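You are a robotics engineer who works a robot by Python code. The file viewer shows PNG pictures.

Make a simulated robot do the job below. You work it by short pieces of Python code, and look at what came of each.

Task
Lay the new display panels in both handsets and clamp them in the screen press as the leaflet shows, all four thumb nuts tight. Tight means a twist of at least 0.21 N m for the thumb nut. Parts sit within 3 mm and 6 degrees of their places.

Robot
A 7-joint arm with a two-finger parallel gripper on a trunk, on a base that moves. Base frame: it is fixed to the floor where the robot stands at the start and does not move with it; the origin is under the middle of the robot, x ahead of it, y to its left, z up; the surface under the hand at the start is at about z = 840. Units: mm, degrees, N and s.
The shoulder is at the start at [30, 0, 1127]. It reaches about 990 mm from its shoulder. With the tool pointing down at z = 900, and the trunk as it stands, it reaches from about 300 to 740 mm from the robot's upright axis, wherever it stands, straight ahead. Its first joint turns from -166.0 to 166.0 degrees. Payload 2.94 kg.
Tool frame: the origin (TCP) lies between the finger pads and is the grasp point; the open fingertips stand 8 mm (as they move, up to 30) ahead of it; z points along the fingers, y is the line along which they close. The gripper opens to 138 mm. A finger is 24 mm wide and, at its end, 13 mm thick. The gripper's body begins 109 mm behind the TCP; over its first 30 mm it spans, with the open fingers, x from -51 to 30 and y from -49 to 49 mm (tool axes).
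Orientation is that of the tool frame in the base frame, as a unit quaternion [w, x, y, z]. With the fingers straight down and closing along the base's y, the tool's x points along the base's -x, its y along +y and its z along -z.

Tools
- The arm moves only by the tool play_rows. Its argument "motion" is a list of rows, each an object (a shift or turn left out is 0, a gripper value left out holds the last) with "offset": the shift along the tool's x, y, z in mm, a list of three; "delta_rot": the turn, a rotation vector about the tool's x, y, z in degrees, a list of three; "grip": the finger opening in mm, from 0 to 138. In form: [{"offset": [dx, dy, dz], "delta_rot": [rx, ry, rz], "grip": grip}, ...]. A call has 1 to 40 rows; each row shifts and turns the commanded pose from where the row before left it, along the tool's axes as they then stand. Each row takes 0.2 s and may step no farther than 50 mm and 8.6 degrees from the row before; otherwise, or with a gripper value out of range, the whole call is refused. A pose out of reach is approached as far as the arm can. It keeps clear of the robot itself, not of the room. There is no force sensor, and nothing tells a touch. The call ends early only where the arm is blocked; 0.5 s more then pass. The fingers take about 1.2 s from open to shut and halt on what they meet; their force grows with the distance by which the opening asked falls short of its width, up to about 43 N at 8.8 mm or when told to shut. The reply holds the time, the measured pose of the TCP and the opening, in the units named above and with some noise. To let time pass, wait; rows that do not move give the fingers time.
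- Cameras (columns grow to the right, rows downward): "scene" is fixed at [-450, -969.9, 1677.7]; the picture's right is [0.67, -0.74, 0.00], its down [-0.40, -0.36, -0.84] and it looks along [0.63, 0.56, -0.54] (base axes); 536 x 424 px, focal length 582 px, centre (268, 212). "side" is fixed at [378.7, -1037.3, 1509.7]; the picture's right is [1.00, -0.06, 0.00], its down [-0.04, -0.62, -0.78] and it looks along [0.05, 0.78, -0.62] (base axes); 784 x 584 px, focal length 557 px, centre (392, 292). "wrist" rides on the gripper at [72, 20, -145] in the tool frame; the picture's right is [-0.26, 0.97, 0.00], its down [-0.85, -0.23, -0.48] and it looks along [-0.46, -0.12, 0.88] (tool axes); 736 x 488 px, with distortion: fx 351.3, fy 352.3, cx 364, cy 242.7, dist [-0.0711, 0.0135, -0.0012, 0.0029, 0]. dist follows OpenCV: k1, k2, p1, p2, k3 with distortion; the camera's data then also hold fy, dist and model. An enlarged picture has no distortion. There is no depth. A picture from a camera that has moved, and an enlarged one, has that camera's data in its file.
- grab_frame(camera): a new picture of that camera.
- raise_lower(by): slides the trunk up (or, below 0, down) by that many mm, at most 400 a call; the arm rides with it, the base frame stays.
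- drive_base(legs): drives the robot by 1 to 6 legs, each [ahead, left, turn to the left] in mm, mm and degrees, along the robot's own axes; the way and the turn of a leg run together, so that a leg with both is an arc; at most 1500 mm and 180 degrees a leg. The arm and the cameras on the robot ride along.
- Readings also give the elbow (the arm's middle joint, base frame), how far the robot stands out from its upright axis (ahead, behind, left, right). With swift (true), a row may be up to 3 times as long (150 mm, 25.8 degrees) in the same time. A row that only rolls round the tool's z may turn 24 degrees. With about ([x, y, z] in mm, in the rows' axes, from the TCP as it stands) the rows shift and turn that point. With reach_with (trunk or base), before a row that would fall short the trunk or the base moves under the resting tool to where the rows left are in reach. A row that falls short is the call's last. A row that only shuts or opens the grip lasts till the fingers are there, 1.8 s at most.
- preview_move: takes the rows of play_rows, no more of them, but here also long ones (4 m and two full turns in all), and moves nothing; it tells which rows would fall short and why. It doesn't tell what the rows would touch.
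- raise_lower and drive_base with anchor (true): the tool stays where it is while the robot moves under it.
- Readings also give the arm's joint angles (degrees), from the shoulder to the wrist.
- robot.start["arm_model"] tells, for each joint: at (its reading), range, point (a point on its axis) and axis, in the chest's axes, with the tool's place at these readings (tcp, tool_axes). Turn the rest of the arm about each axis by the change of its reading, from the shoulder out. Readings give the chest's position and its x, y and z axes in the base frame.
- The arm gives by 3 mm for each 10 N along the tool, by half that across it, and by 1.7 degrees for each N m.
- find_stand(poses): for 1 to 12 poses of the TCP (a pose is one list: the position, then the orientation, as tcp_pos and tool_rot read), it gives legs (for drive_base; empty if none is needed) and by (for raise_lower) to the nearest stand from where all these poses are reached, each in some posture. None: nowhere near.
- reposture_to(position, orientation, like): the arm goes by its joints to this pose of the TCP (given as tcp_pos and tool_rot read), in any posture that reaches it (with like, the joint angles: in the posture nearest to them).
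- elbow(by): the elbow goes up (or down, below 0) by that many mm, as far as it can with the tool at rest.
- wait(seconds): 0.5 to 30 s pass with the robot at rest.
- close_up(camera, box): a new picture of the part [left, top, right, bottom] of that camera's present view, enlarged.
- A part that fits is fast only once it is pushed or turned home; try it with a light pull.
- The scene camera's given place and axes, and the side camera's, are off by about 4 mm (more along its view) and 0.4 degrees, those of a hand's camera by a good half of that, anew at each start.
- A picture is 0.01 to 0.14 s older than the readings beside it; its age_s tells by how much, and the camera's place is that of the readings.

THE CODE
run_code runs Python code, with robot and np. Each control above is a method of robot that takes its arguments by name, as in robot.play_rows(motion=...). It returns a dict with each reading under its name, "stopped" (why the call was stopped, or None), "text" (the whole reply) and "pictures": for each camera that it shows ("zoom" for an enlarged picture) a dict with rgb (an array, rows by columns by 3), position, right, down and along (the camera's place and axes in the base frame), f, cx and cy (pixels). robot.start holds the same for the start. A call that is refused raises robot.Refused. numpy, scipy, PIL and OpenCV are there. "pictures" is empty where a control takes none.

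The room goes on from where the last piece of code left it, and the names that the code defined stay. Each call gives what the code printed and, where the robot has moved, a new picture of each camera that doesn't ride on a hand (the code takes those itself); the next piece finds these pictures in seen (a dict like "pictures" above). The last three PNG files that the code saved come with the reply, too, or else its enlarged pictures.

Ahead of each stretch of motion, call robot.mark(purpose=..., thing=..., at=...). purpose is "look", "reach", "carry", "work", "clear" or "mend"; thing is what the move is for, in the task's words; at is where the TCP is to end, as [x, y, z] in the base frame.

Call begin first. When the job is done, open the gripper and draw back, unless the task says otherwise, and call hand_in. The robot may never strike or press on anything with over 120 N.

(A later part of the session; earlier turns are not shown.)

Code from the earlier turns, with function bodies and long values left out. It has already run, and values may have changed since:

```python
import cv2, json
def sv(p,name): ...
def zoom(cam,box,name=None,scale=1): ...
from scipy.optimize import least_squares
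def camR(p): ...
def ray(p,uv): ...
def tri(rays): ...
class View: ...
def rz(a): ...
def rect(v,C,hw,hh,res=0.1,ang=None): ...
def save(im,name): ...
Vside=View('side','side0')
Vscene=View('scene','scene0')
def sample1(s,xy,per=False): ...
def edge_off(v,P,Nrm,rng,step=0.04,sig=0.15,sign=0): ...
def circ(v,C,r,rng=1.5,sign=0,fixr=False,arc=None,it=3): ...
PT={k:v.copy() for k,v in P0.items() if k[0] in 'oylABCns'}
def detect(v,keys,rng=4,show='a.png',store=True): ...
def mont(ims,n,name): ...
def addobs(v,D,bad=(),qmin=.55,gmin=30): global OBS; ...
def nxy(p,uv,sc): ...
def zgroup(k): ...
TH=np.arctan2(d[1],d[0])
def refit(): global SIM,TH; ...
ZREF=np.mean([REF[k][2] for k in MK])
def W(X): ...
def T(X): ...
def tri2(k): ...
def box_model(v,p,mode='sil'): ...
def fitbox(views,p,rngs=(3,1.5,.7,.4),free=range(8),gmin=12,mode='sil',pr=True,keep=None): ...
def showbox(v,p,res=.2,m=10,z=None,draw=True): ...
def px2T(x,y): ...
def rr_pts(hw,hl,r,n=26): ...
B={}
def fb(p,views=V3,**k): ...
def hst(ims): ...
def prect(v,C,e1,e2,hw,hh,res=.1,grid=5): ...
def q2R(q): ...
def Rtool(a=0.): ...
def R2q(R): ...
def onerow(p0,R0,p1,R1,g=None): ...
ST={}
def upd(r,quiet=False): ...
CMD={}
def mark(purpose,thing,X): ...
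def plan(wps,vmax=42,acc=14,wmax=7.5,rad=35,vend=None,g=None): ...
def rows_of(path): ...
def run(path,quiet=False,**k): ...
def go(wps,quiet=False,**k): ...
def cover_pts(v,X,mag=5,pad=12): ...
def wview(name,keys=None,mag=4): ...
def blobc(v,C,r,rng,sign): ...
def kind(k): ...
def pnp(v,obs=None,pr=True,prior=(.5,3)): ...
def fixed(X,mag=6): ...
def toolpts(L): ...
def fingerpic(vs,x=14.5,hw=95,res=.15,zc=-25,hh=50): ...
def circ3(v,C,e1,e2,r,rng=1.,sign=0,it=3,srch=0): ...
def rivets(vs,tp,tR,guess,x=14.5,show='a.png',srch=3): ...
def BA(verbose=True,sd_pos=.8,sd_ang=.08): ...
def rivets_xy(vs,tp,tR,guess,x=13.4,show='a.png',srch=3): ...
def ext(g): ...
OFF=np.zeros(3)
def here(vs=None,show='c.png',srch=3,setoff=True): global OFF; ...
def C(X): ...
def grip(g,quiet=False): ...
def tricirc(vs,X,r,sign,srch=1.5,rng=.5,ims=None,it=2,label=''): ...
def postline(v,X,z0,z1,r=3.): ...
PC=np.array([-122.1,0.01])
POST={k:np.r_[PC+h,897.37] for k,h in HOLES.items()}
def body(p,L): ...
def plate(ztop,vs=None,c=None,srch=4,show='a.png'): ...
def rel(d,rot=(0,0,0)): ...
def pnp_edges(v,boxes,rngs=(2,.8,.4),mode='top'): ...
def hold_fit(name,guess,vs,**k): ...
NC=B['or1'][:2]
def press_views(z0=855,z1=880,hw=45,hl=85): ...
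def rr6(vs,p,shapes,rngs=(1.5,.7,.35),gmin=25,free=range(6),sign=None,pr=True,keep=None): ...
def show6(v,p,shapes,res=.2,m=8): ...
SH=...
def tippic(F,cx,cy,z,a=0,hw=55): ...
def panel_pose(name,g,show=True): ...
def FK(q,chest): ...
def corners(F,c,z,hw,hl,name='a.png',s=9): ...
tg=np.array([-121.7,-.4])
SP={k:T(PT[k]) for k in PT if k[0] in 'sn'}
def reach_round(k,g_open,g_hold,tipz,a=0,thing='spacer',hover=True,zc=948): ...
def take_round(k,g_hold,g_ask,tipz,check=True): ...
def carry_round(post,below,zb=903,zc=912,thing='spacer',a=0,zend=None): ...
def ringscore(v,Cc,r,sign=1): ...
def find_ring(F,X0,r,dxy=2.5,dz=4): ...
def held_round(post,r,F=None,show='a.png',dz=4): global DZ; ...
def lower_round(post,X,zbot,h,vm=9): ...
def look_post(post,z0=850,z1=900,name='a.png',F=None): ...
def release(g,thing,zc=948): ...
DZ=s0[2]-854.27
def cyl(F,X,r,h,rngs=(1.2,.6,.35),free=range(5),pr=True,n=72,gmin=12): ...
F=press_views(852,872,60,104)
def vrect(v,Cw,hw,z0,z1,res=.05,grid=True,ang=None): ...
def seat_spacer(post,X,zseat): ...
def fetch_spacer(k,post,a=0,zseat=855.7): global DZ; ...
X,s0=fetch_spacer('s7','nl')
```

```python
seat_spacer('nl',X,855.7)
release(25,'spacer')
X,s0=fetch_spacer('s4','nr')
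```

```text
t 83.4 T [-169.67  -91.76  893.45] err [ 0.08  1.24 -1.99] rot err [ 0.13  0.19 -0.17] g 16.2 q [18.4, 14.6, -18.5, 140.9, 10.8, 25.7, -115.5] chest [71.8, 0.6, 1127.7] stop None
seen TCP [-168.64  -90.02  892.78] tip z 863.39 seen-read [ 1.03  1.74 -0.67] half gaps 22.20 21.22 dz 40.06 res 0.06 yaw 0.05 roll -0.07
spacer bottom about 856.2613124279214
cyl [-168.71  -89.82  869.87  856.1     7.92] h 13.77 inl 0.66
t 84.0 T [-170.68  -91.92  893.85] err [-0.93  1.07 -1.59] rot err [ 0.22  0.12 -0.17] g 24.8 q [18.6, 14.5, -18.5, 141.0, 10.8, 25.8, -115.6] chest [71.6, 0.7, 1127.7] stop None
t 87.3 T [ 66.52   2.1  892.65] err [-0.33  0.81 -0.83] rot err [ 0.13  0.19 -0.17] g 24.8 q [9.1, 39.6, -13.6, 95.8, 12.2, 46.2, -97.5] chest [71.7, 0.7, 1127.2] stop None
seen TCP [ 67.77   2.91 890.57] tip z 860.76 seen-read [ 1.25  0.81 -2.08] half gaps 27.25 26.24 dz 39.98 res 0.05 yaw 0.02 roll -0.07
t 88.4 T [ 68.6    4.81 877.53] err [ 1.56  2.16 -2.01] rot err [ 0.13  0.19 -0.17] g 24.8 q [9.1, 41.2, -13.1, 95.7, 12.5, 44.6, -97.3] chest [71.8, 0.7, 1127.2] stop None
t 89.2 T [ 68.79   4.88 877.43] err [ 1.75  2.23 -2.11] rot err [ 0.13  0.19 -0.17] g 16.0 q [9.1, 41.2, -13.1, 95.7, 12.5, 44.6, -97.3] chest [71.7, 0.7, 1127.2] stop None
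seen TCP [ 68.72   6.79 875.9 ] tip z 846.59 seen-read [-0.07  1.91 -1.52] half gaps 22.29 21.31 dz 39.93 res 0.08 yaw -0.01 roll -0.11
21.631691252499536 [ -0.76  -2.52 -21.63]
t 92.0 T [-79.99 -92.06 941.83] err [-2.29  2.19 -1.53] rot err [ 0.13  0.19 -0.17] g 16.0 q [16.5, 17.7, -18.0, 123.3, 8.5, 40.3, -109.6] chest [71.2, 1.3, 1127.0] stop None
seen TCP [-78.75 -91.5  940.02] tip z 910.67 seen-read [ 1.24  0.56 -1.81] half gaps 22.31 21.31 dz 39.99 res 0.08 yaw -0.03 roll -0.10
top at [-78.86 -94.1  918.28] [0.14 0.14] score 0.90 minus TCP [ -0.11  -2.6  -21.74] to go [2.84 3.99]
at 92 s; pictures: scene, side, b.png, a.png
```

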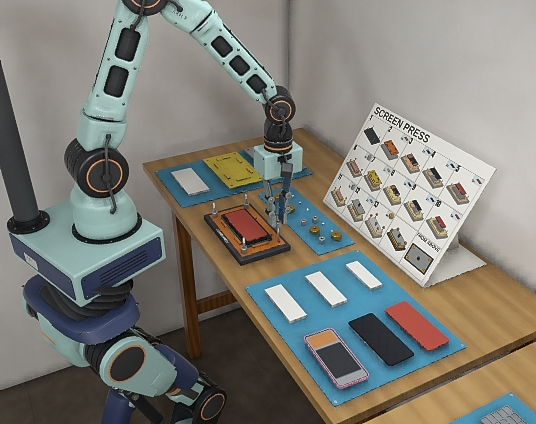

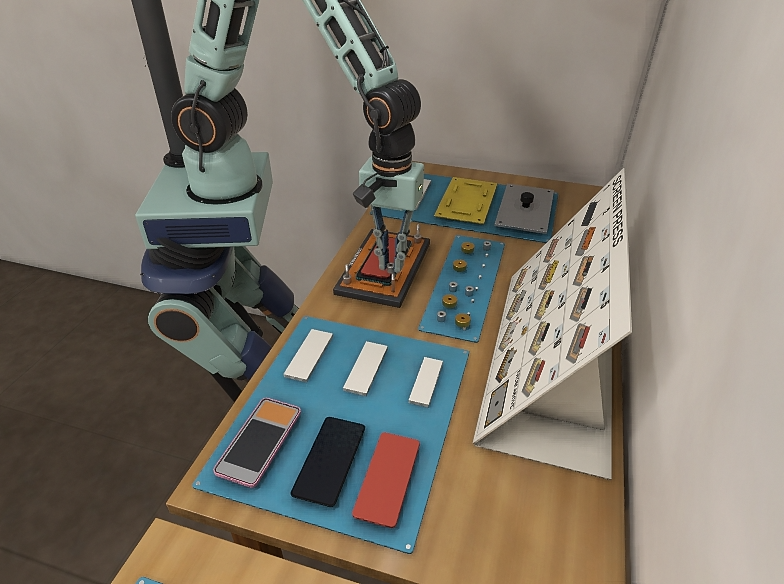

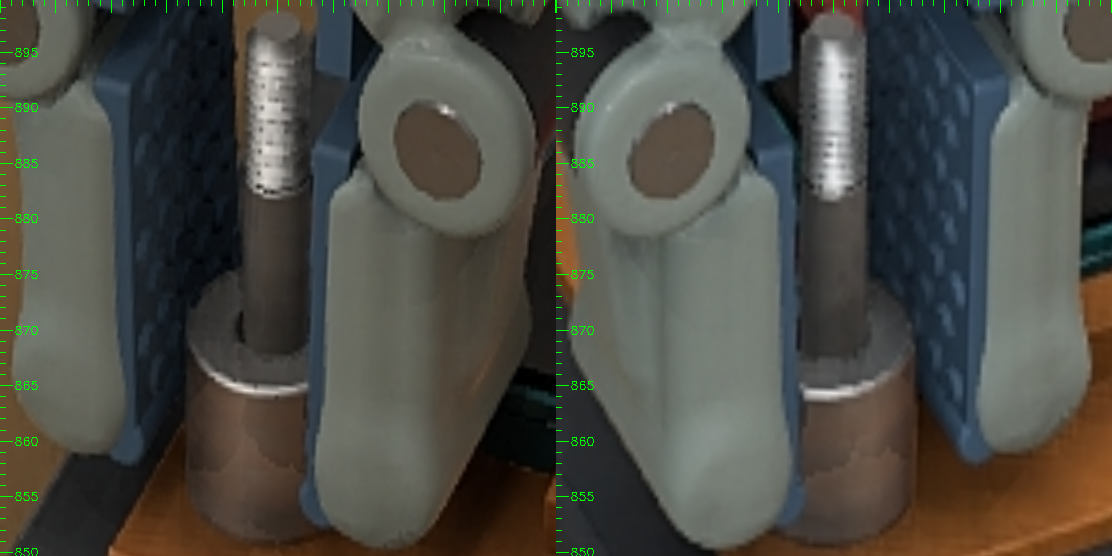

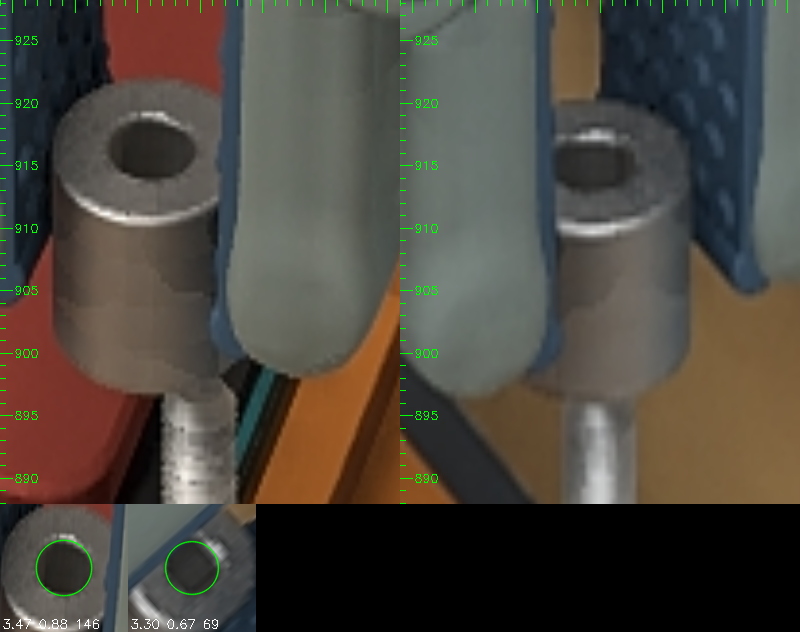

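```python
def centre_round(post,X,h,r,tol=.9,tries=3,zb=899.5):
    for i in range(tries):
        e=POST[post][:2]-X[:2]
        if np.linalg.norm(e)<tol: break
        go([rel([*(e*(.85 if np.linalg.norm(e)>2 else .7)),min(0,max(zb+h-X[2],-4))])],vmax=4,acc=3)
        X,s0=held_round(post,r,dz=1.5)
    return X
X=centre_round('nr',X,13.7,3.4,tol=1.5)
seat_spacer('nr',X,855.7)
```

```text
t 92.9 T [-75.24 -89.31 938.33] err [ 0.03  1.54 -1.03] rot err [ 0.13  0.19 -0.17] g 16.0 q [16.2, 18.4, -17.7, 122.9, 8.7, 40.0, -109.1] chest [71.2, 1.3, 1127.0] stop None
seen TCP [-74.61 -87.84 937.29] tip z 907.93 seen-read [ 0.63  1.47 -1.04] half gaps 22.30 21.29 dz 40.02 res 0.07 yaw -0.05 roll -0.06
top at [-74.6  -90.64 915.68] [0.15 0.15] score 0.92 minus TCP [  0.01  -2.79 -21.61] to go [-1.42  0.53]
t 93.6 T [-77.12 -89.16 935.82] err [-0.85  1.32 -1.05] rot err [ 0.13  0.19 -0.17] g 16.0 q [16.2, 18.4, -17.6, 123.3, 8.8, 39.5, -109.1] chest [71.2, 1.3, 1127.0] stop None
seen TCP [-76.31 -87.06 935.  ] tip z 905.65 seen-read [ 0.81  2.1  -0.82] half gaps 22.28 21.31 dz 39.99 res 0.06 yaw -0.02 roll -0.07
top at [-76.27 -89.96 913.45] [0.17 0.17] score 0.85 minus TCP [  0.04  -2.89 -21.55] to go [ 0.25 -0.15]
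t 95.8 T [-76.53 -87.87 894.05] err [-0.52  2.77 -0.  ] rot err [ 0.07  0.09 -0.01] g 16.0 q [16.7, 24.2, -17.3, 124.4, 13.0, 33.1, -112.9] chest [70.9, 1.5, 1127.1] stop None
seen TCP [-75.64 -87.76 892.89] tip z 863.54 seen-read [ 0.9   0.11 -1.16] half gaps 22.29 21.31 dz 40.04 res 0.06 yaw 0.01 roll 0.04
spacer bottom about 857.6392984599357
cyl [-76.05 -91.13 872.31 858.78   7.92] h 13.53 inl 0.45
at 96 s; pictures: scene, side, a.png, b.png
```

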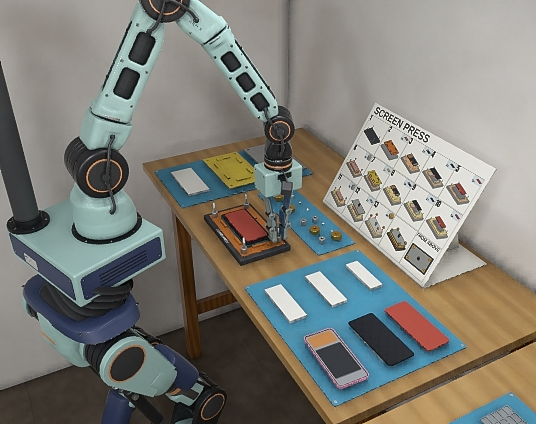

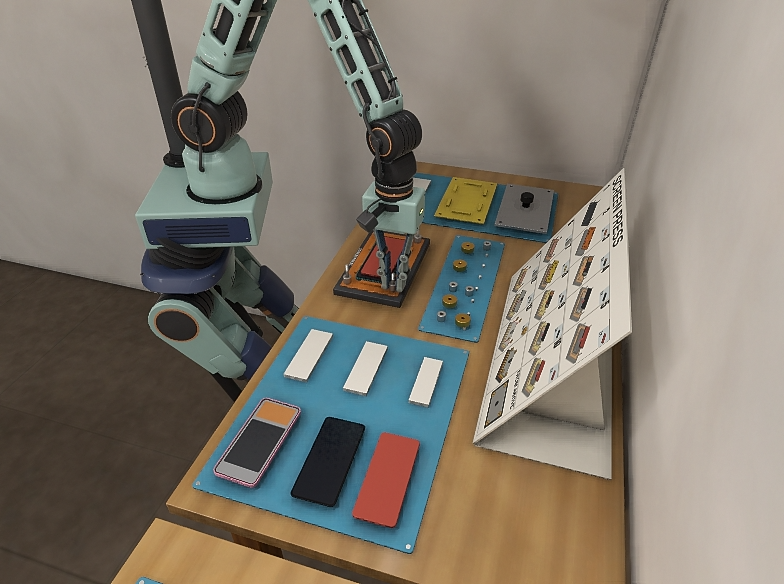

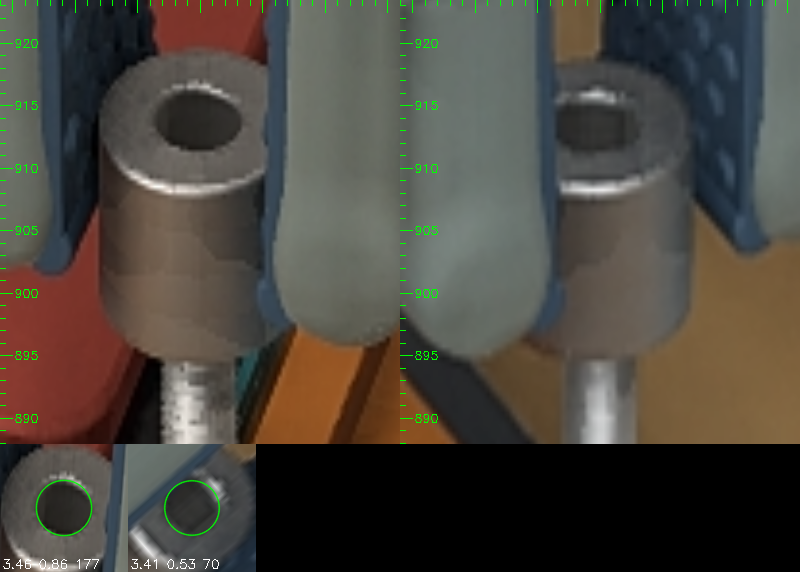

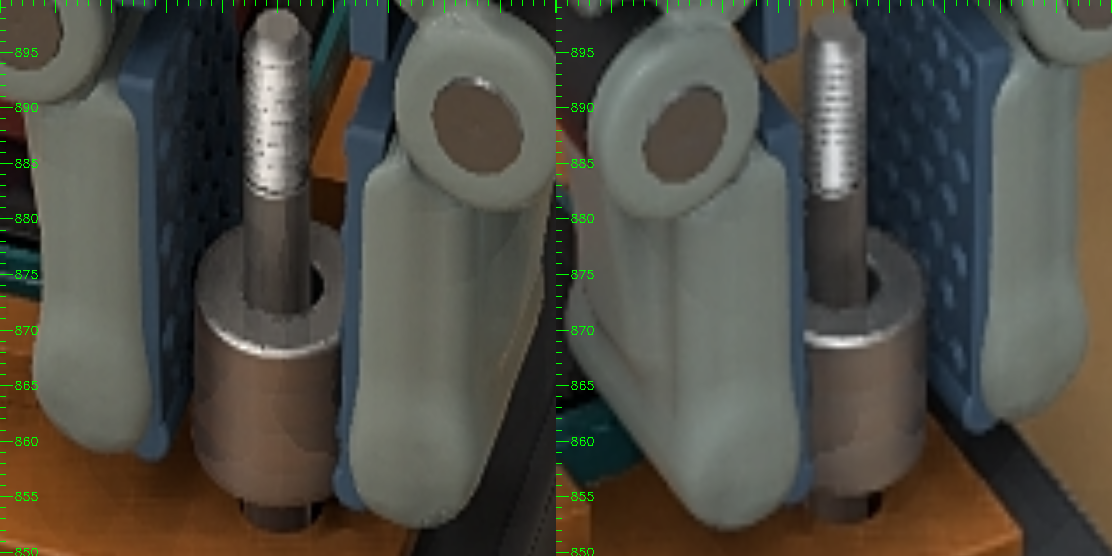

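```python
release(25,'spacer')
F=look_post('nr',850,894,'b.png');p=cyl(F,[*POST['nr'][:2],869.4],7.92,13.7,free=[0,1,2,3])
if p[2]<870.2:
    yc=np.mean([T(PT[k]) for k in PT if k[0]=='y'],0);print(yc)
    mark('reach','yellow tray',W([yc[0],yc[1],864]));p0=T(CMD['p']+OFF)
    go([(C([p0[0],p0[1],950]),),(C([yc[0]-5,yc[1]-40,945]),Rtool(0),127),(C([yc[0],yc[1],925]),),(C([yc[0],yc[1],874]),)],vmax=38,acc=11,rad=30)
    F=here()
    F2=press_views(852,872,60,104)
    for k in POST: cyl(F2,[*POST[k][:2],869.4],7.92,13.7,free=[0,1,2,3])
    rr6(F2,[*tg,868.1,0,0,0],SH['pad'],rngs=(1,.5,.3))
```

```text
t 96.3 T [-74.84 -88.95 894.16] err [1.17 1.69 0.1 ] rot err [ 0.09 -0.07 -0.07] g 24.8 q [16.8, 24.1, -17.3, 124.3, 13.1, 33.2, -113.0] chest [71.0, 1.4, 1127.0] stop None
cyl [-76.21 -89.89 869.43 855.6    7.92] h 13.83 inl 0.90
[-11.94 315.47 851.44]
t 100.3 T [-10.5  315.57 874.62] err [ 1.82  2.98 -0.54] rot err [ 0.    0.   -0.01] g 127.1 q [-21.5, 44.5, -8.5, 88.9, 7.9, 47.3, -59.4] chest [71.4, 1.4, 1127.0] stop None
seen TCP [-10.12 316.28 871.55] tip z 858.75 seen-read [ 0.38  0.71 -3.07] half gaps 78.46 77.45 dz 39.98 res 0.05 yaw 0.06 roll 0.03
cyl [-167.71   89.79  869.42  855.71    7.92] h 13.71 inl 0.78
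cyl [-76.08  89.61 869.41 855.66   7.92] h 13.74 inl 0.81
cyl [-168.81  -90.17  869.4   855.6     7.92] h 13.80 inl 0.95
cyl [-76.17 -89.85 869.4  855.61   7.92] h 13.79 inl 0.94
pose [-122.11    0.11  868.17    0.      0.03   -0.06] inl 0.91 n 341
at 100 s; pictures: scene, side, b.png, c.png
```

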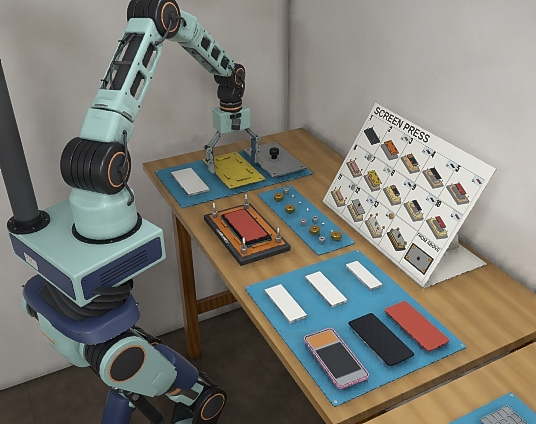

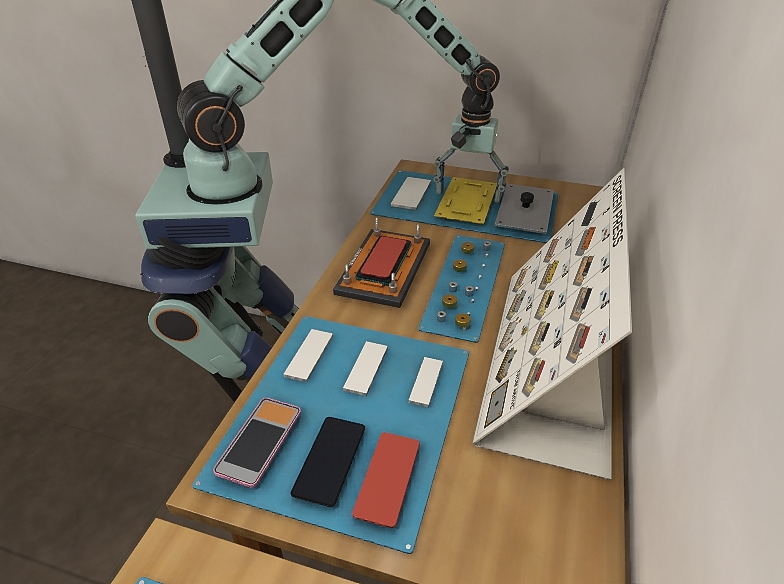

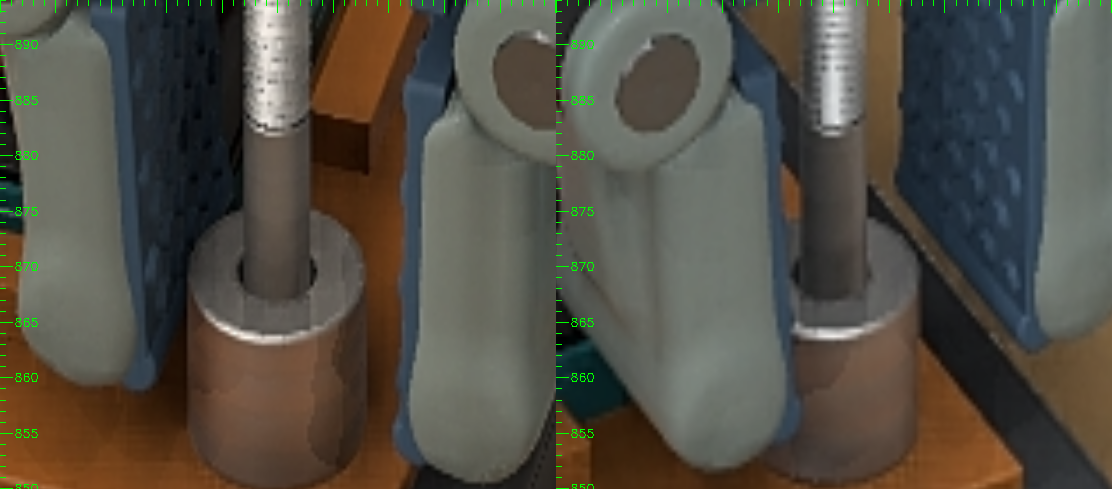

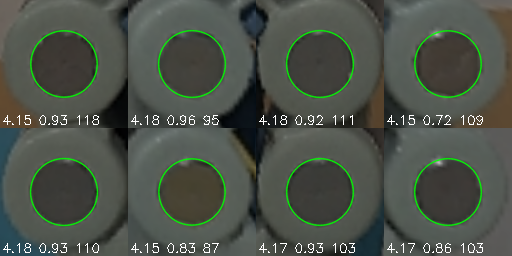

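```python
go([(C([yc[0]+.5,yc[1],845.8+ext(116)]),)],vmax=5,acc=3)
grip(109);assert abs(ST['g']-116)<1.5
F=here();p0=T(CMD['p']+OFF);DZ=p0[2]-848.55;dv=yc[1]-p0[1]
mark('carry','yellow tray',W([*PC,869.4+DZ]))
go([(C([p0[0],p0[1],885+DZ]),),(C([-35,250,917+DZ]),),(C([PC[0],PC[1]-dv,918+DZ]),),(C([PC[0],PC[1]-dv,904+DZ]),)],vmax=36,acc=10,rad=30)
F=here();s0=T(CMD['p']+OFF);pl=plate(s0[2]-DZ+2.9,c=[s0[0],s0[1]+dv],srch=2)
```

```text
t 101.4 T [-13.6  313.01 865.81] err [ 0.04  1.23 -0.81] rot err [ 0.09 -0.07  0.09] g 127.1 q [-21.4, 44.9, -8.3, 89.7, 8.0, 46.0, -59.5] chest [71.2, 1.3, 1127.0] stop None
t 102.5 T [-13.7  312.98 865.81] err [-0.05  1.19 -0.81] rot err [-0.1  -0.35  0.09] g 116.1 q [-21.6, 44.8, -8.4, 89.9, 7.9, 45.6, -59.4] chest [71.0, 1.3, 1127.0] stop None
seen TCP [-12.55 314.55 863.52] tip z 846.44 seen-read [ 1.14  1.57 -2.28] half gaps 72.46 71.47 dz 39.95 res 0.06 yaw 0.14 roll 0.31
t 106.0 T [-123.46   -3.22  920.2 ] err [-0.27  0.46 -1.87] rot err [-0.13 -0.19  0.15] g 116.1 q [4.1, 13.8, -15.9, 133.9, 6.8, 32.9, -94.7] chest [71.2, 1.2, 1127.4] stop None
seen TCP [-122.46   -1.56  917.97] tip z 900.88 seen-read [ 0.99  1.66 -2.23] half gaps 72.43 71.47 dz 39.96 res 0.07 yaw 0.13 roll 0.10
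plate: off [-0.48 -0.65] top z 906.00 rot [0.01 0.37 0.01] n 7 res 0.03
at 106 s; pictures: scene, side, c.png, a.png
```

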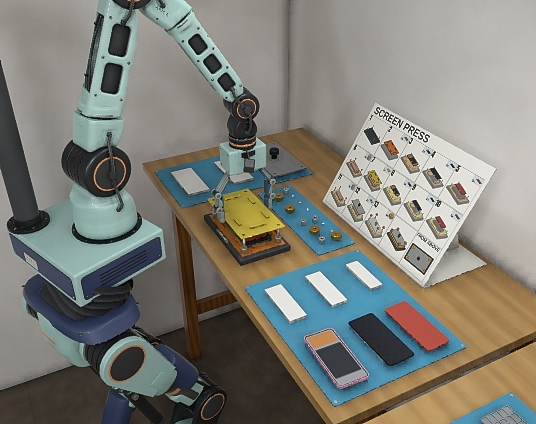

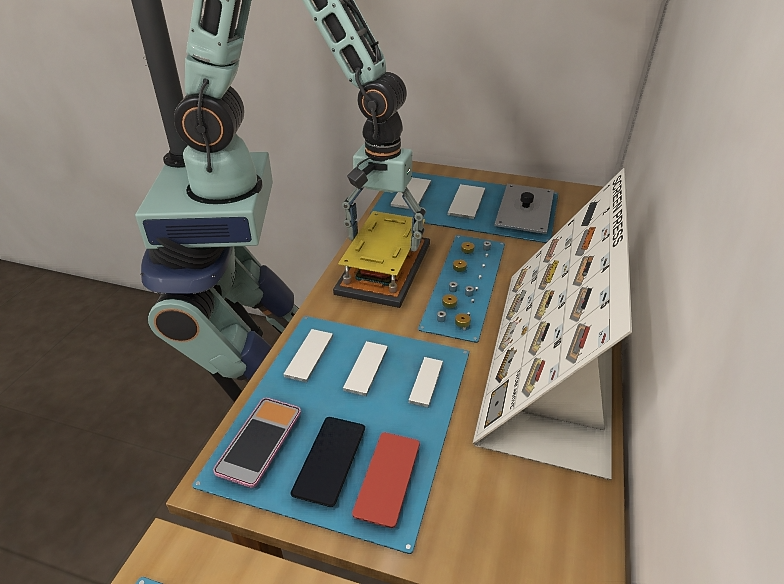

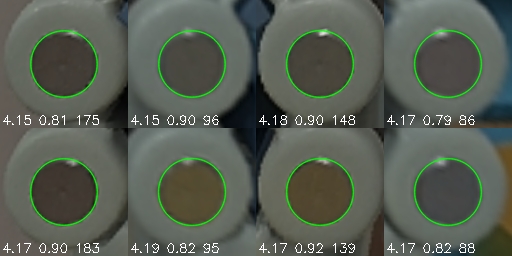

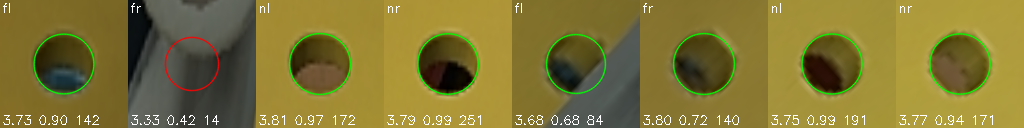

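```python
go([rel([.15,.5,-4]),rel([.15,.5,872.5-pl[2]])],vmax=8,acc=2.5,rad=1)
F=press_views(868,935,80,104);here(F)
SH['tray']=[(0,0,58.08,102.15,.5,0,-2.85,0)]
py=rr6(F,[*PC,872.5,0,0,0],SH['tray'],rngs=(1.5,.7,.35))
save(hst([show6(v,py,SH['tray'],.22) for v in F]),'a.png')
```

```text
t 107.8 T [-122.77   -0.5   896.06] err [0.27 2.68 7.54] rot err [-0.04 -0.25  0.09] g 116.0 q [3.4, 18.1, -16.5, 134.4, 10.6, 28.5, -97.8] chest [70.3, -0.2, 1127.8] stop None
seen TCP [-122.32   -0.04  883.17] tip z 867.23 seen-read [  0.45   0.46 -12.87] half gaps 75.63 71.94 dz 37.56 res 0.89 yaw 1.44 roll -1.15
pose [-121.65    0.35  873.32   -0.     -0.29   -0.33] inl 0.73 n 51
at 108 s; pictures: scene, side, c.png, a.png
```

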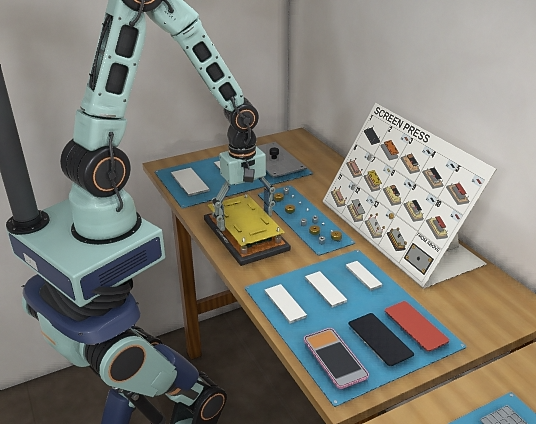

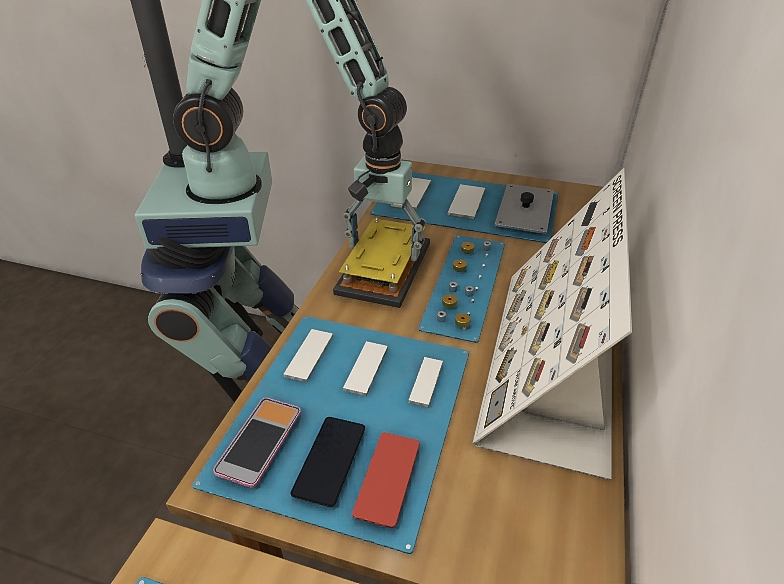

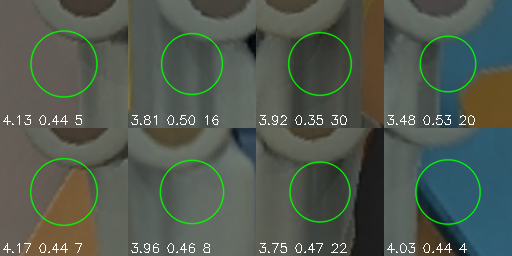

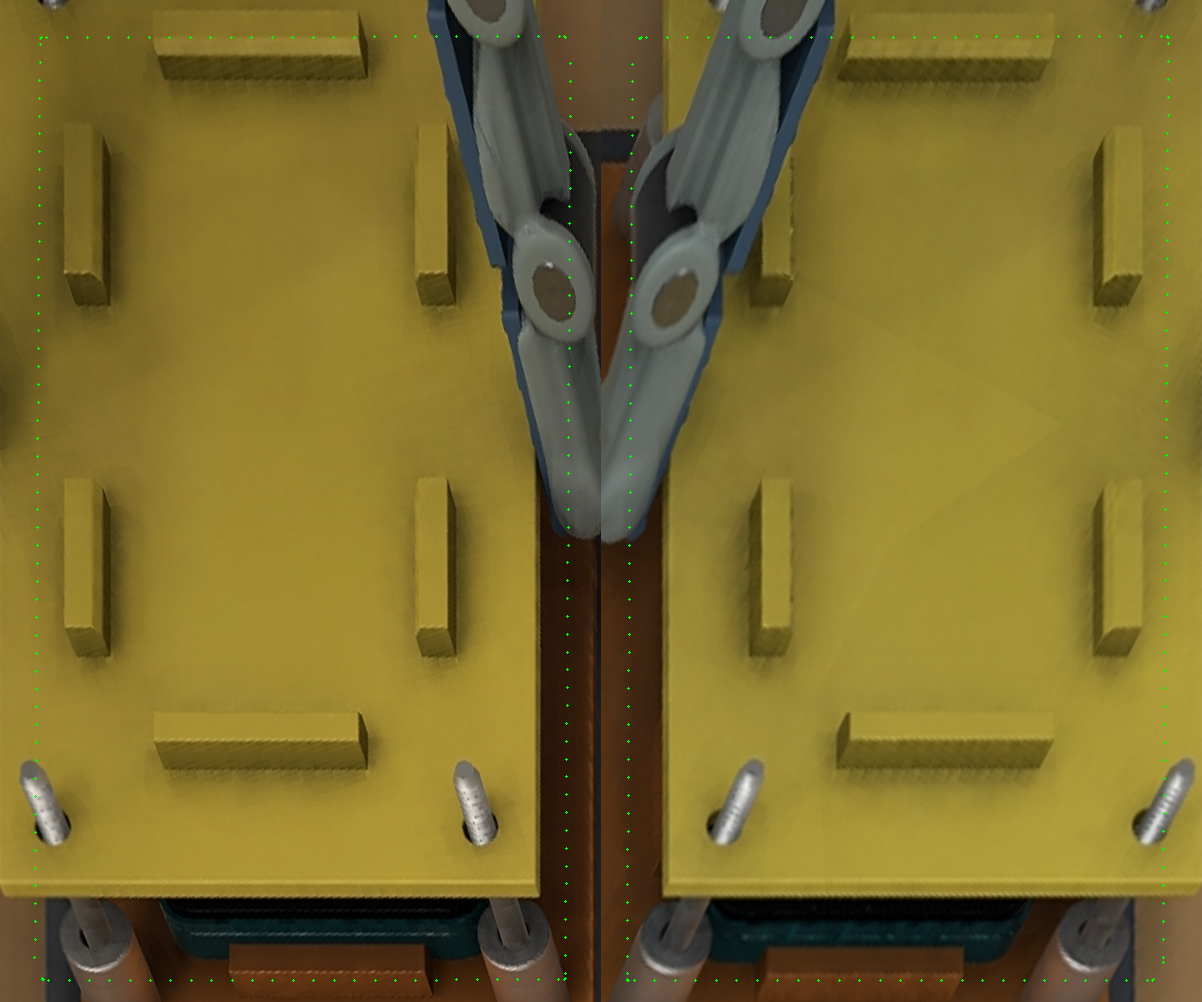

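```python
OFF=rz(TH)@np.array([.7,2.1,5.0])
F=press_views(868,945,80,104);here(F)
py=rr6(F,[*PC,886.5,0,0,0],SH['tray'],rngs=(2.5,1.5,.7,.35))
pl=plate(py[2],F,c=py[:2],srch=1.5)
save(hst([vrect(v,W(POST[k]),12,872,902,.05) for k in('nl','nr') for v in F][:3]),'b.png')
```

```text
seen TCP [-122.59    0.48  893.22] tip z 876.08 seen-read [ 0.18  0.97 -2.84] half gaps 72.63 71.66 dz 39.95 res 0.06 yaw 0.03 roll 0.23
pose [-122.57    1.32  886.93   -0.09    0.14    0.04] inl 0.69 n 294
plate: off [-0.5   0.81] top z 887.19 rot [ 0.04  0.12 -0.01] n 5 res 0.21
at 108 s; pictures: c.png, a.png, b.png
```

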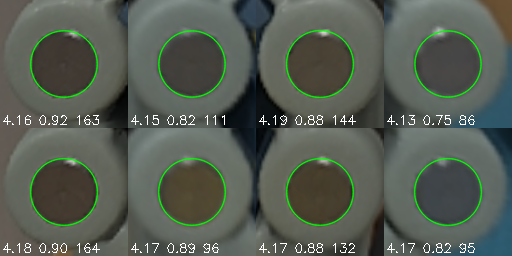

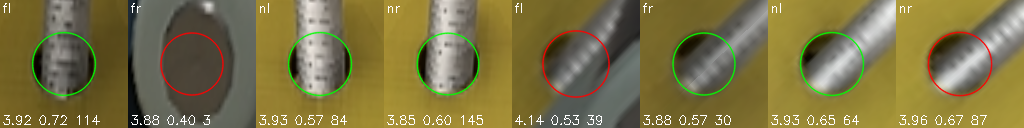

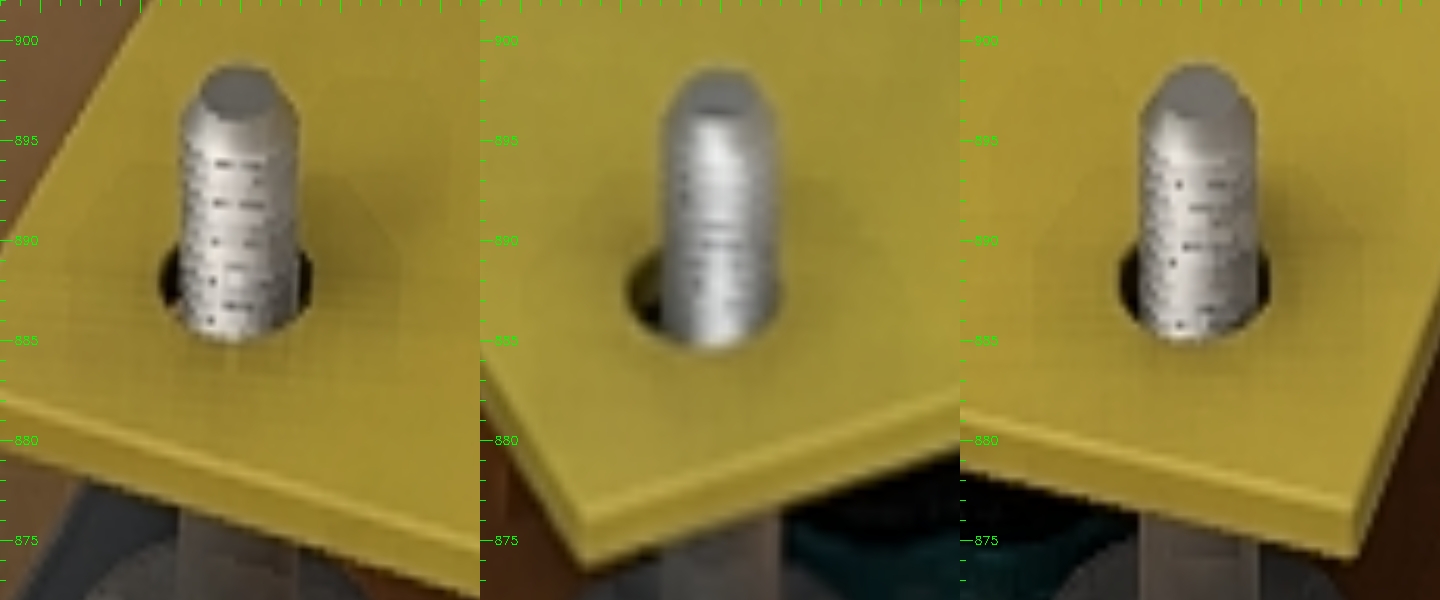

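```python
mark('mend','yellow tray',W([*PC,879]))
go([rel([.45,-.9,9.7])],vmax=4,acc=3)
OFF=rz(TH)@np.array([.5,2.3,-3.7])
F=press_views(868,945,80,104);here(F)
py=rr6(F,[*PC,887.6,0,0,0],SH['tray'],rngs=(2.5,1.5,.7,.35))
pl=plate(py[2],F,c=py[:2],srch=1.5)
```

```text
t 109.0 T [-122.91   -1.83  894.66] err [-0.32  2.24 -3.56] rot err [-0.07 -0.09  0.15] g 116.0 q [3.6, 17.8, -16.5, 134.6, 10.4, 28.5, -97.8] chest [71.8, -0.5, 1127.5] stop None
seen TCP [-122.31   -0.79  892.72] tip z 875.56 seen-read [ 0.6   1.04 -1.94] half gaps 72.26 71.28 dz 40.02 res 0.10 yaw 0.16 roll 0.09
pose [-122.39    0.09  886.89   -0.13    0.03    0.05] inl 0.78 n 284
plate: off [-0.17 -0.49] top z 887.12 rot [-0.05 -0.    0.05] n 4 res 0.09
at 109 s; pictures: scene, side, c.png, a.png
```

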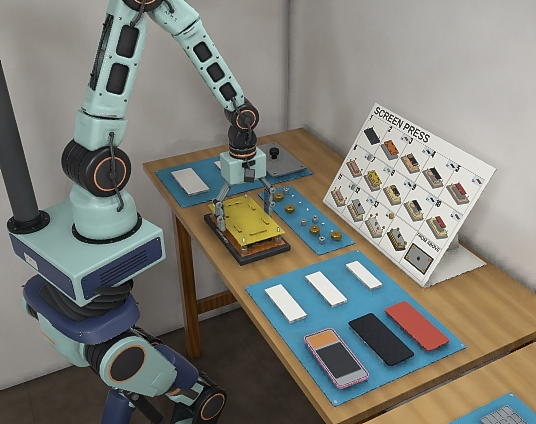

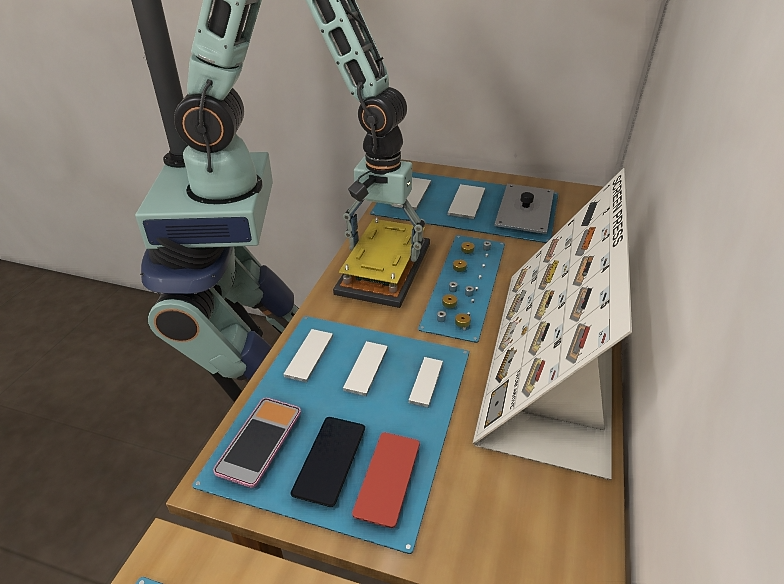

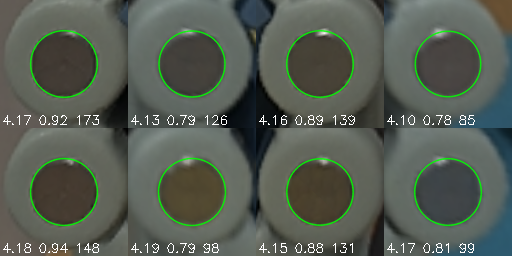

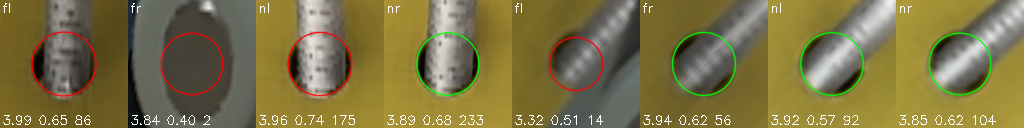

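```python
go([rel([.1,0,-4])],vmax=2,acc=2)
F=press_views(868,945,80,104);here(F,srch=4.5)
py=rr6(F,[*PC,884,0,0,0],SH['tray'],rngs=(3.5,1.5,.7,.35))
save(hst([vrect(v,W(POST[k]),12,866,900,.05) for k in('nl','nr') for v in F][:3]),'b.png')
```

```text
t 109.9 T [-122.76   -3.38  896.26] err [-0.26  0.7   2.04] rot err [-0.04 -0.25  0.09] g 116.0 q [3.8, 18.0, -16.4, 134.4, 10.5, 28.5, -98.0] chest [71.4, -0.3, 1127.8] stop None
seen TCP [-121.26   -1.23  892.74] tip z 875.57 seen-read [ 1.5   2.15 -3.52] half gaps 72.29 71.30 dz 40.01 res 0.11 yaw 0.08 roll 0.14
pose [-121.43   -0.44  886.97   -0.11    0.01   -0.02] inl 0.73 n 289
at 110 s; pictures: scene, side, c.png, b.png
```

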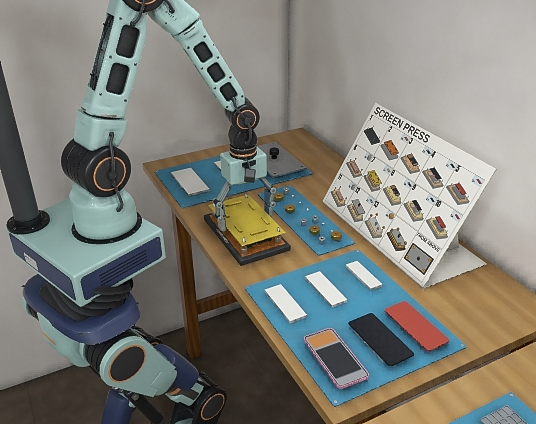

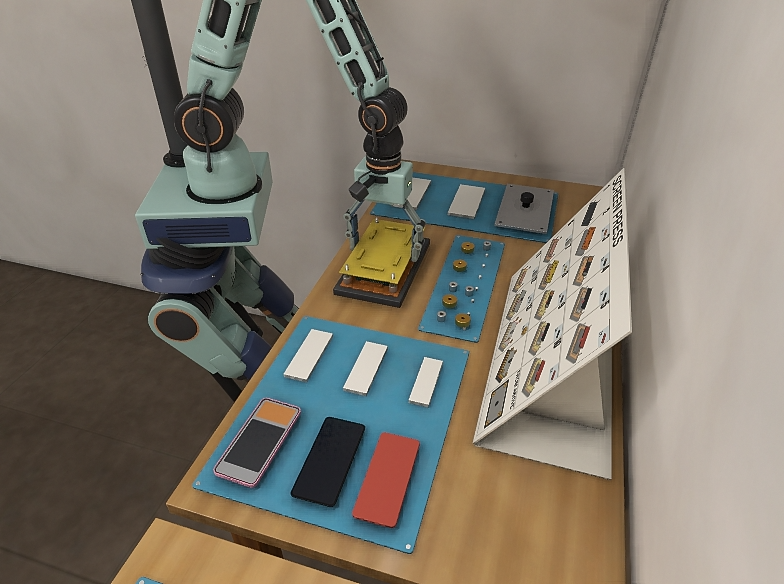

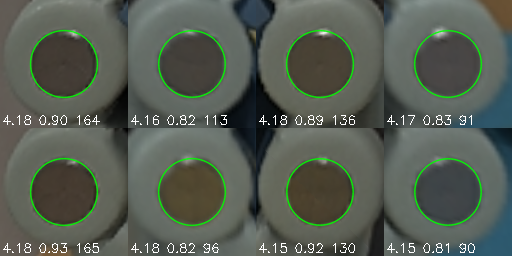

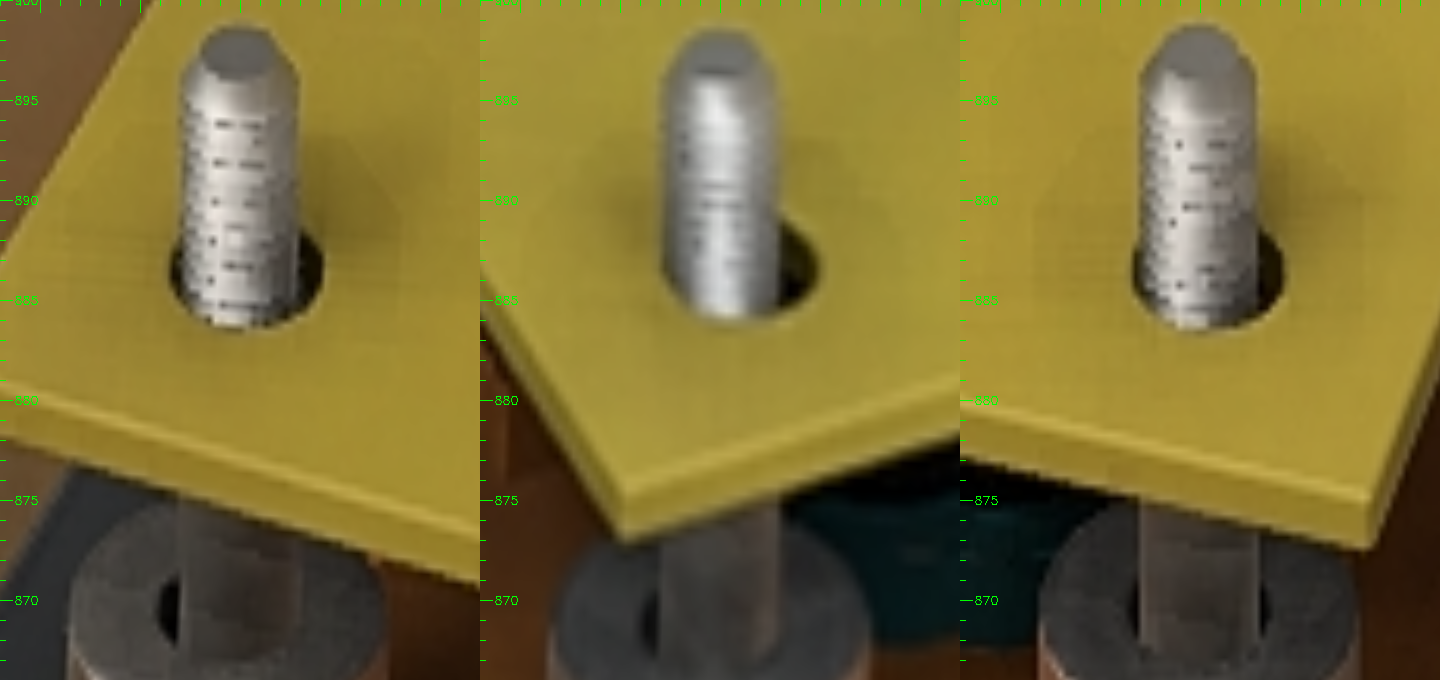

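```python
go([rel([-1.0,1.35,1.0])],vmax=.6,acc=.6)
OFF=rz(TH)@np.array([.5,2.3,-2.7])
F=press_views(868,945,80,104);here(F,srch=4.5)
py=rr6(F,[*PC,885.5,0,0,0],SH['tray'],rngs=(3,1.5,.7,.35))
save(hst([vrect(v,W(POST[k]),12,866,900,.05) for k in('nl','nr') for v in F][:3]),'b.png')
```

```text
t 111.0 T [-122.5    -0.93  893.65] err [ 0.99  1.79 -1.56] rot err [-0.13 -0.19  0.09] g 116.0 q [3.5, 18.2, -16.3, 134.6, 10.6, 28.1, -97.8] chest [71.7, -0.6, 1127.6] stop None
seen TCP [-122.43    0.3   890.23] tip z 873.09 seen-read [ 0.07  1.23 -3.42] half gaps 72.27 71.28 dz 40.01 res 0.09 yaw 0.08 roll 0.10
pose [-122.42    1.18  884.48   -0.12    0.2     0.04] inl 0.73 n 288
at 111 s; pictures: scene, side, c.png, b.png
```

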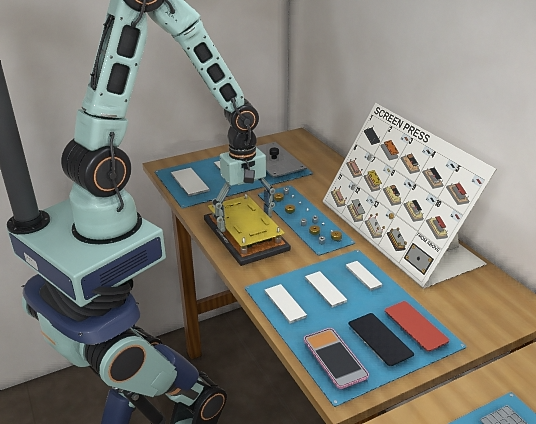

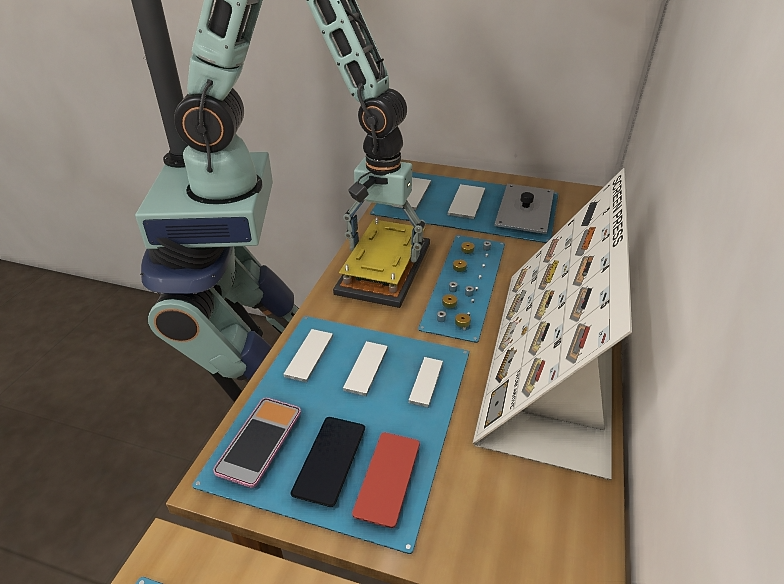

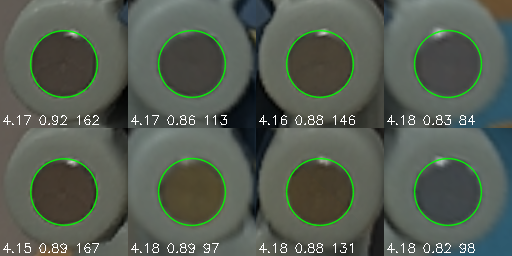

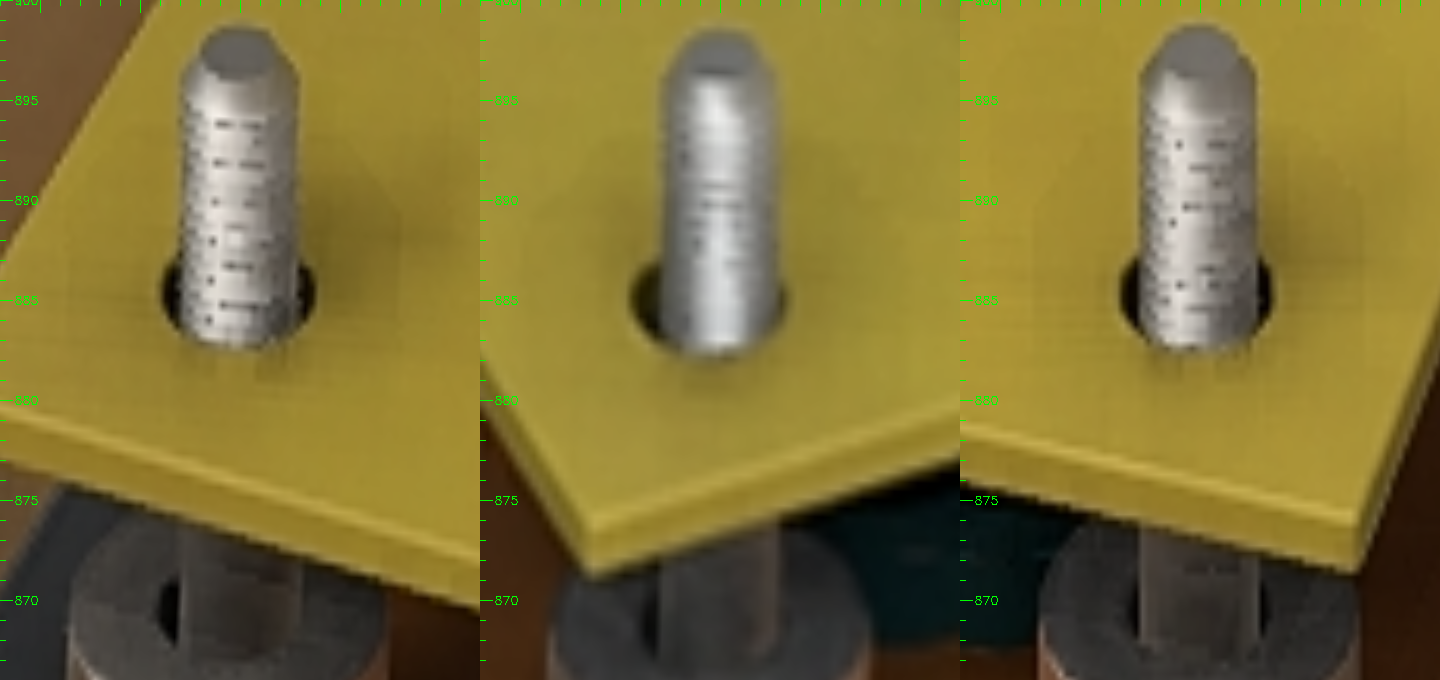

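```python
mark('carry','yellow tray',W([*PC,878]))
go([rel([.2,-.6,-12.4])],vmax=5,acc=2.5)
F=press_views(868,935,80,104);here(F,srch=4.5)
py=rr6(F,[*PC,872.3,0,0,0],SH['tray'],rngs=(2,1.5,.7,.35))
save(hst([vrect(v,W(POST[k]),12,856,890,.05) for k in('nl','nr') for v in F][:3]),'b.png')
for k in('pink','panB','padB'):
    b=B[k];print(k,robot.preview_move(motion=[onerow(CMD['p'],CMD['R'],C([b[0],b[1],875]),Rtool(b[2]))])['text'])
```

```text
t 112.5 T [-123.71   -2.56  882.54] err [-0.41  0.76 -0.26] rot err [-0.07 -0.09  0.09] g 116.0 q [4.6, 20.0, -15.3, 134.9, 11.7, 26.1, -99.0] chest [71.8, -0.5, 1127.7] stop None
seen TCP [-122.88   -0.25  879.07] tip z 861.91 seen-read [ 0.82  2.31 -3.46] half gaps 72.24 71.27 dz 40.03 res 0.06 yaw 0.04 roll 0.14
pose [-122.92    0.7   873.26   -0.05   -0.04   -0.03] inl 0.70 n 294
pink every row is in reach
panB every row is in reach
padB every row is in reach
at 112 s; pictures: scene, side, c.png, b.png
```

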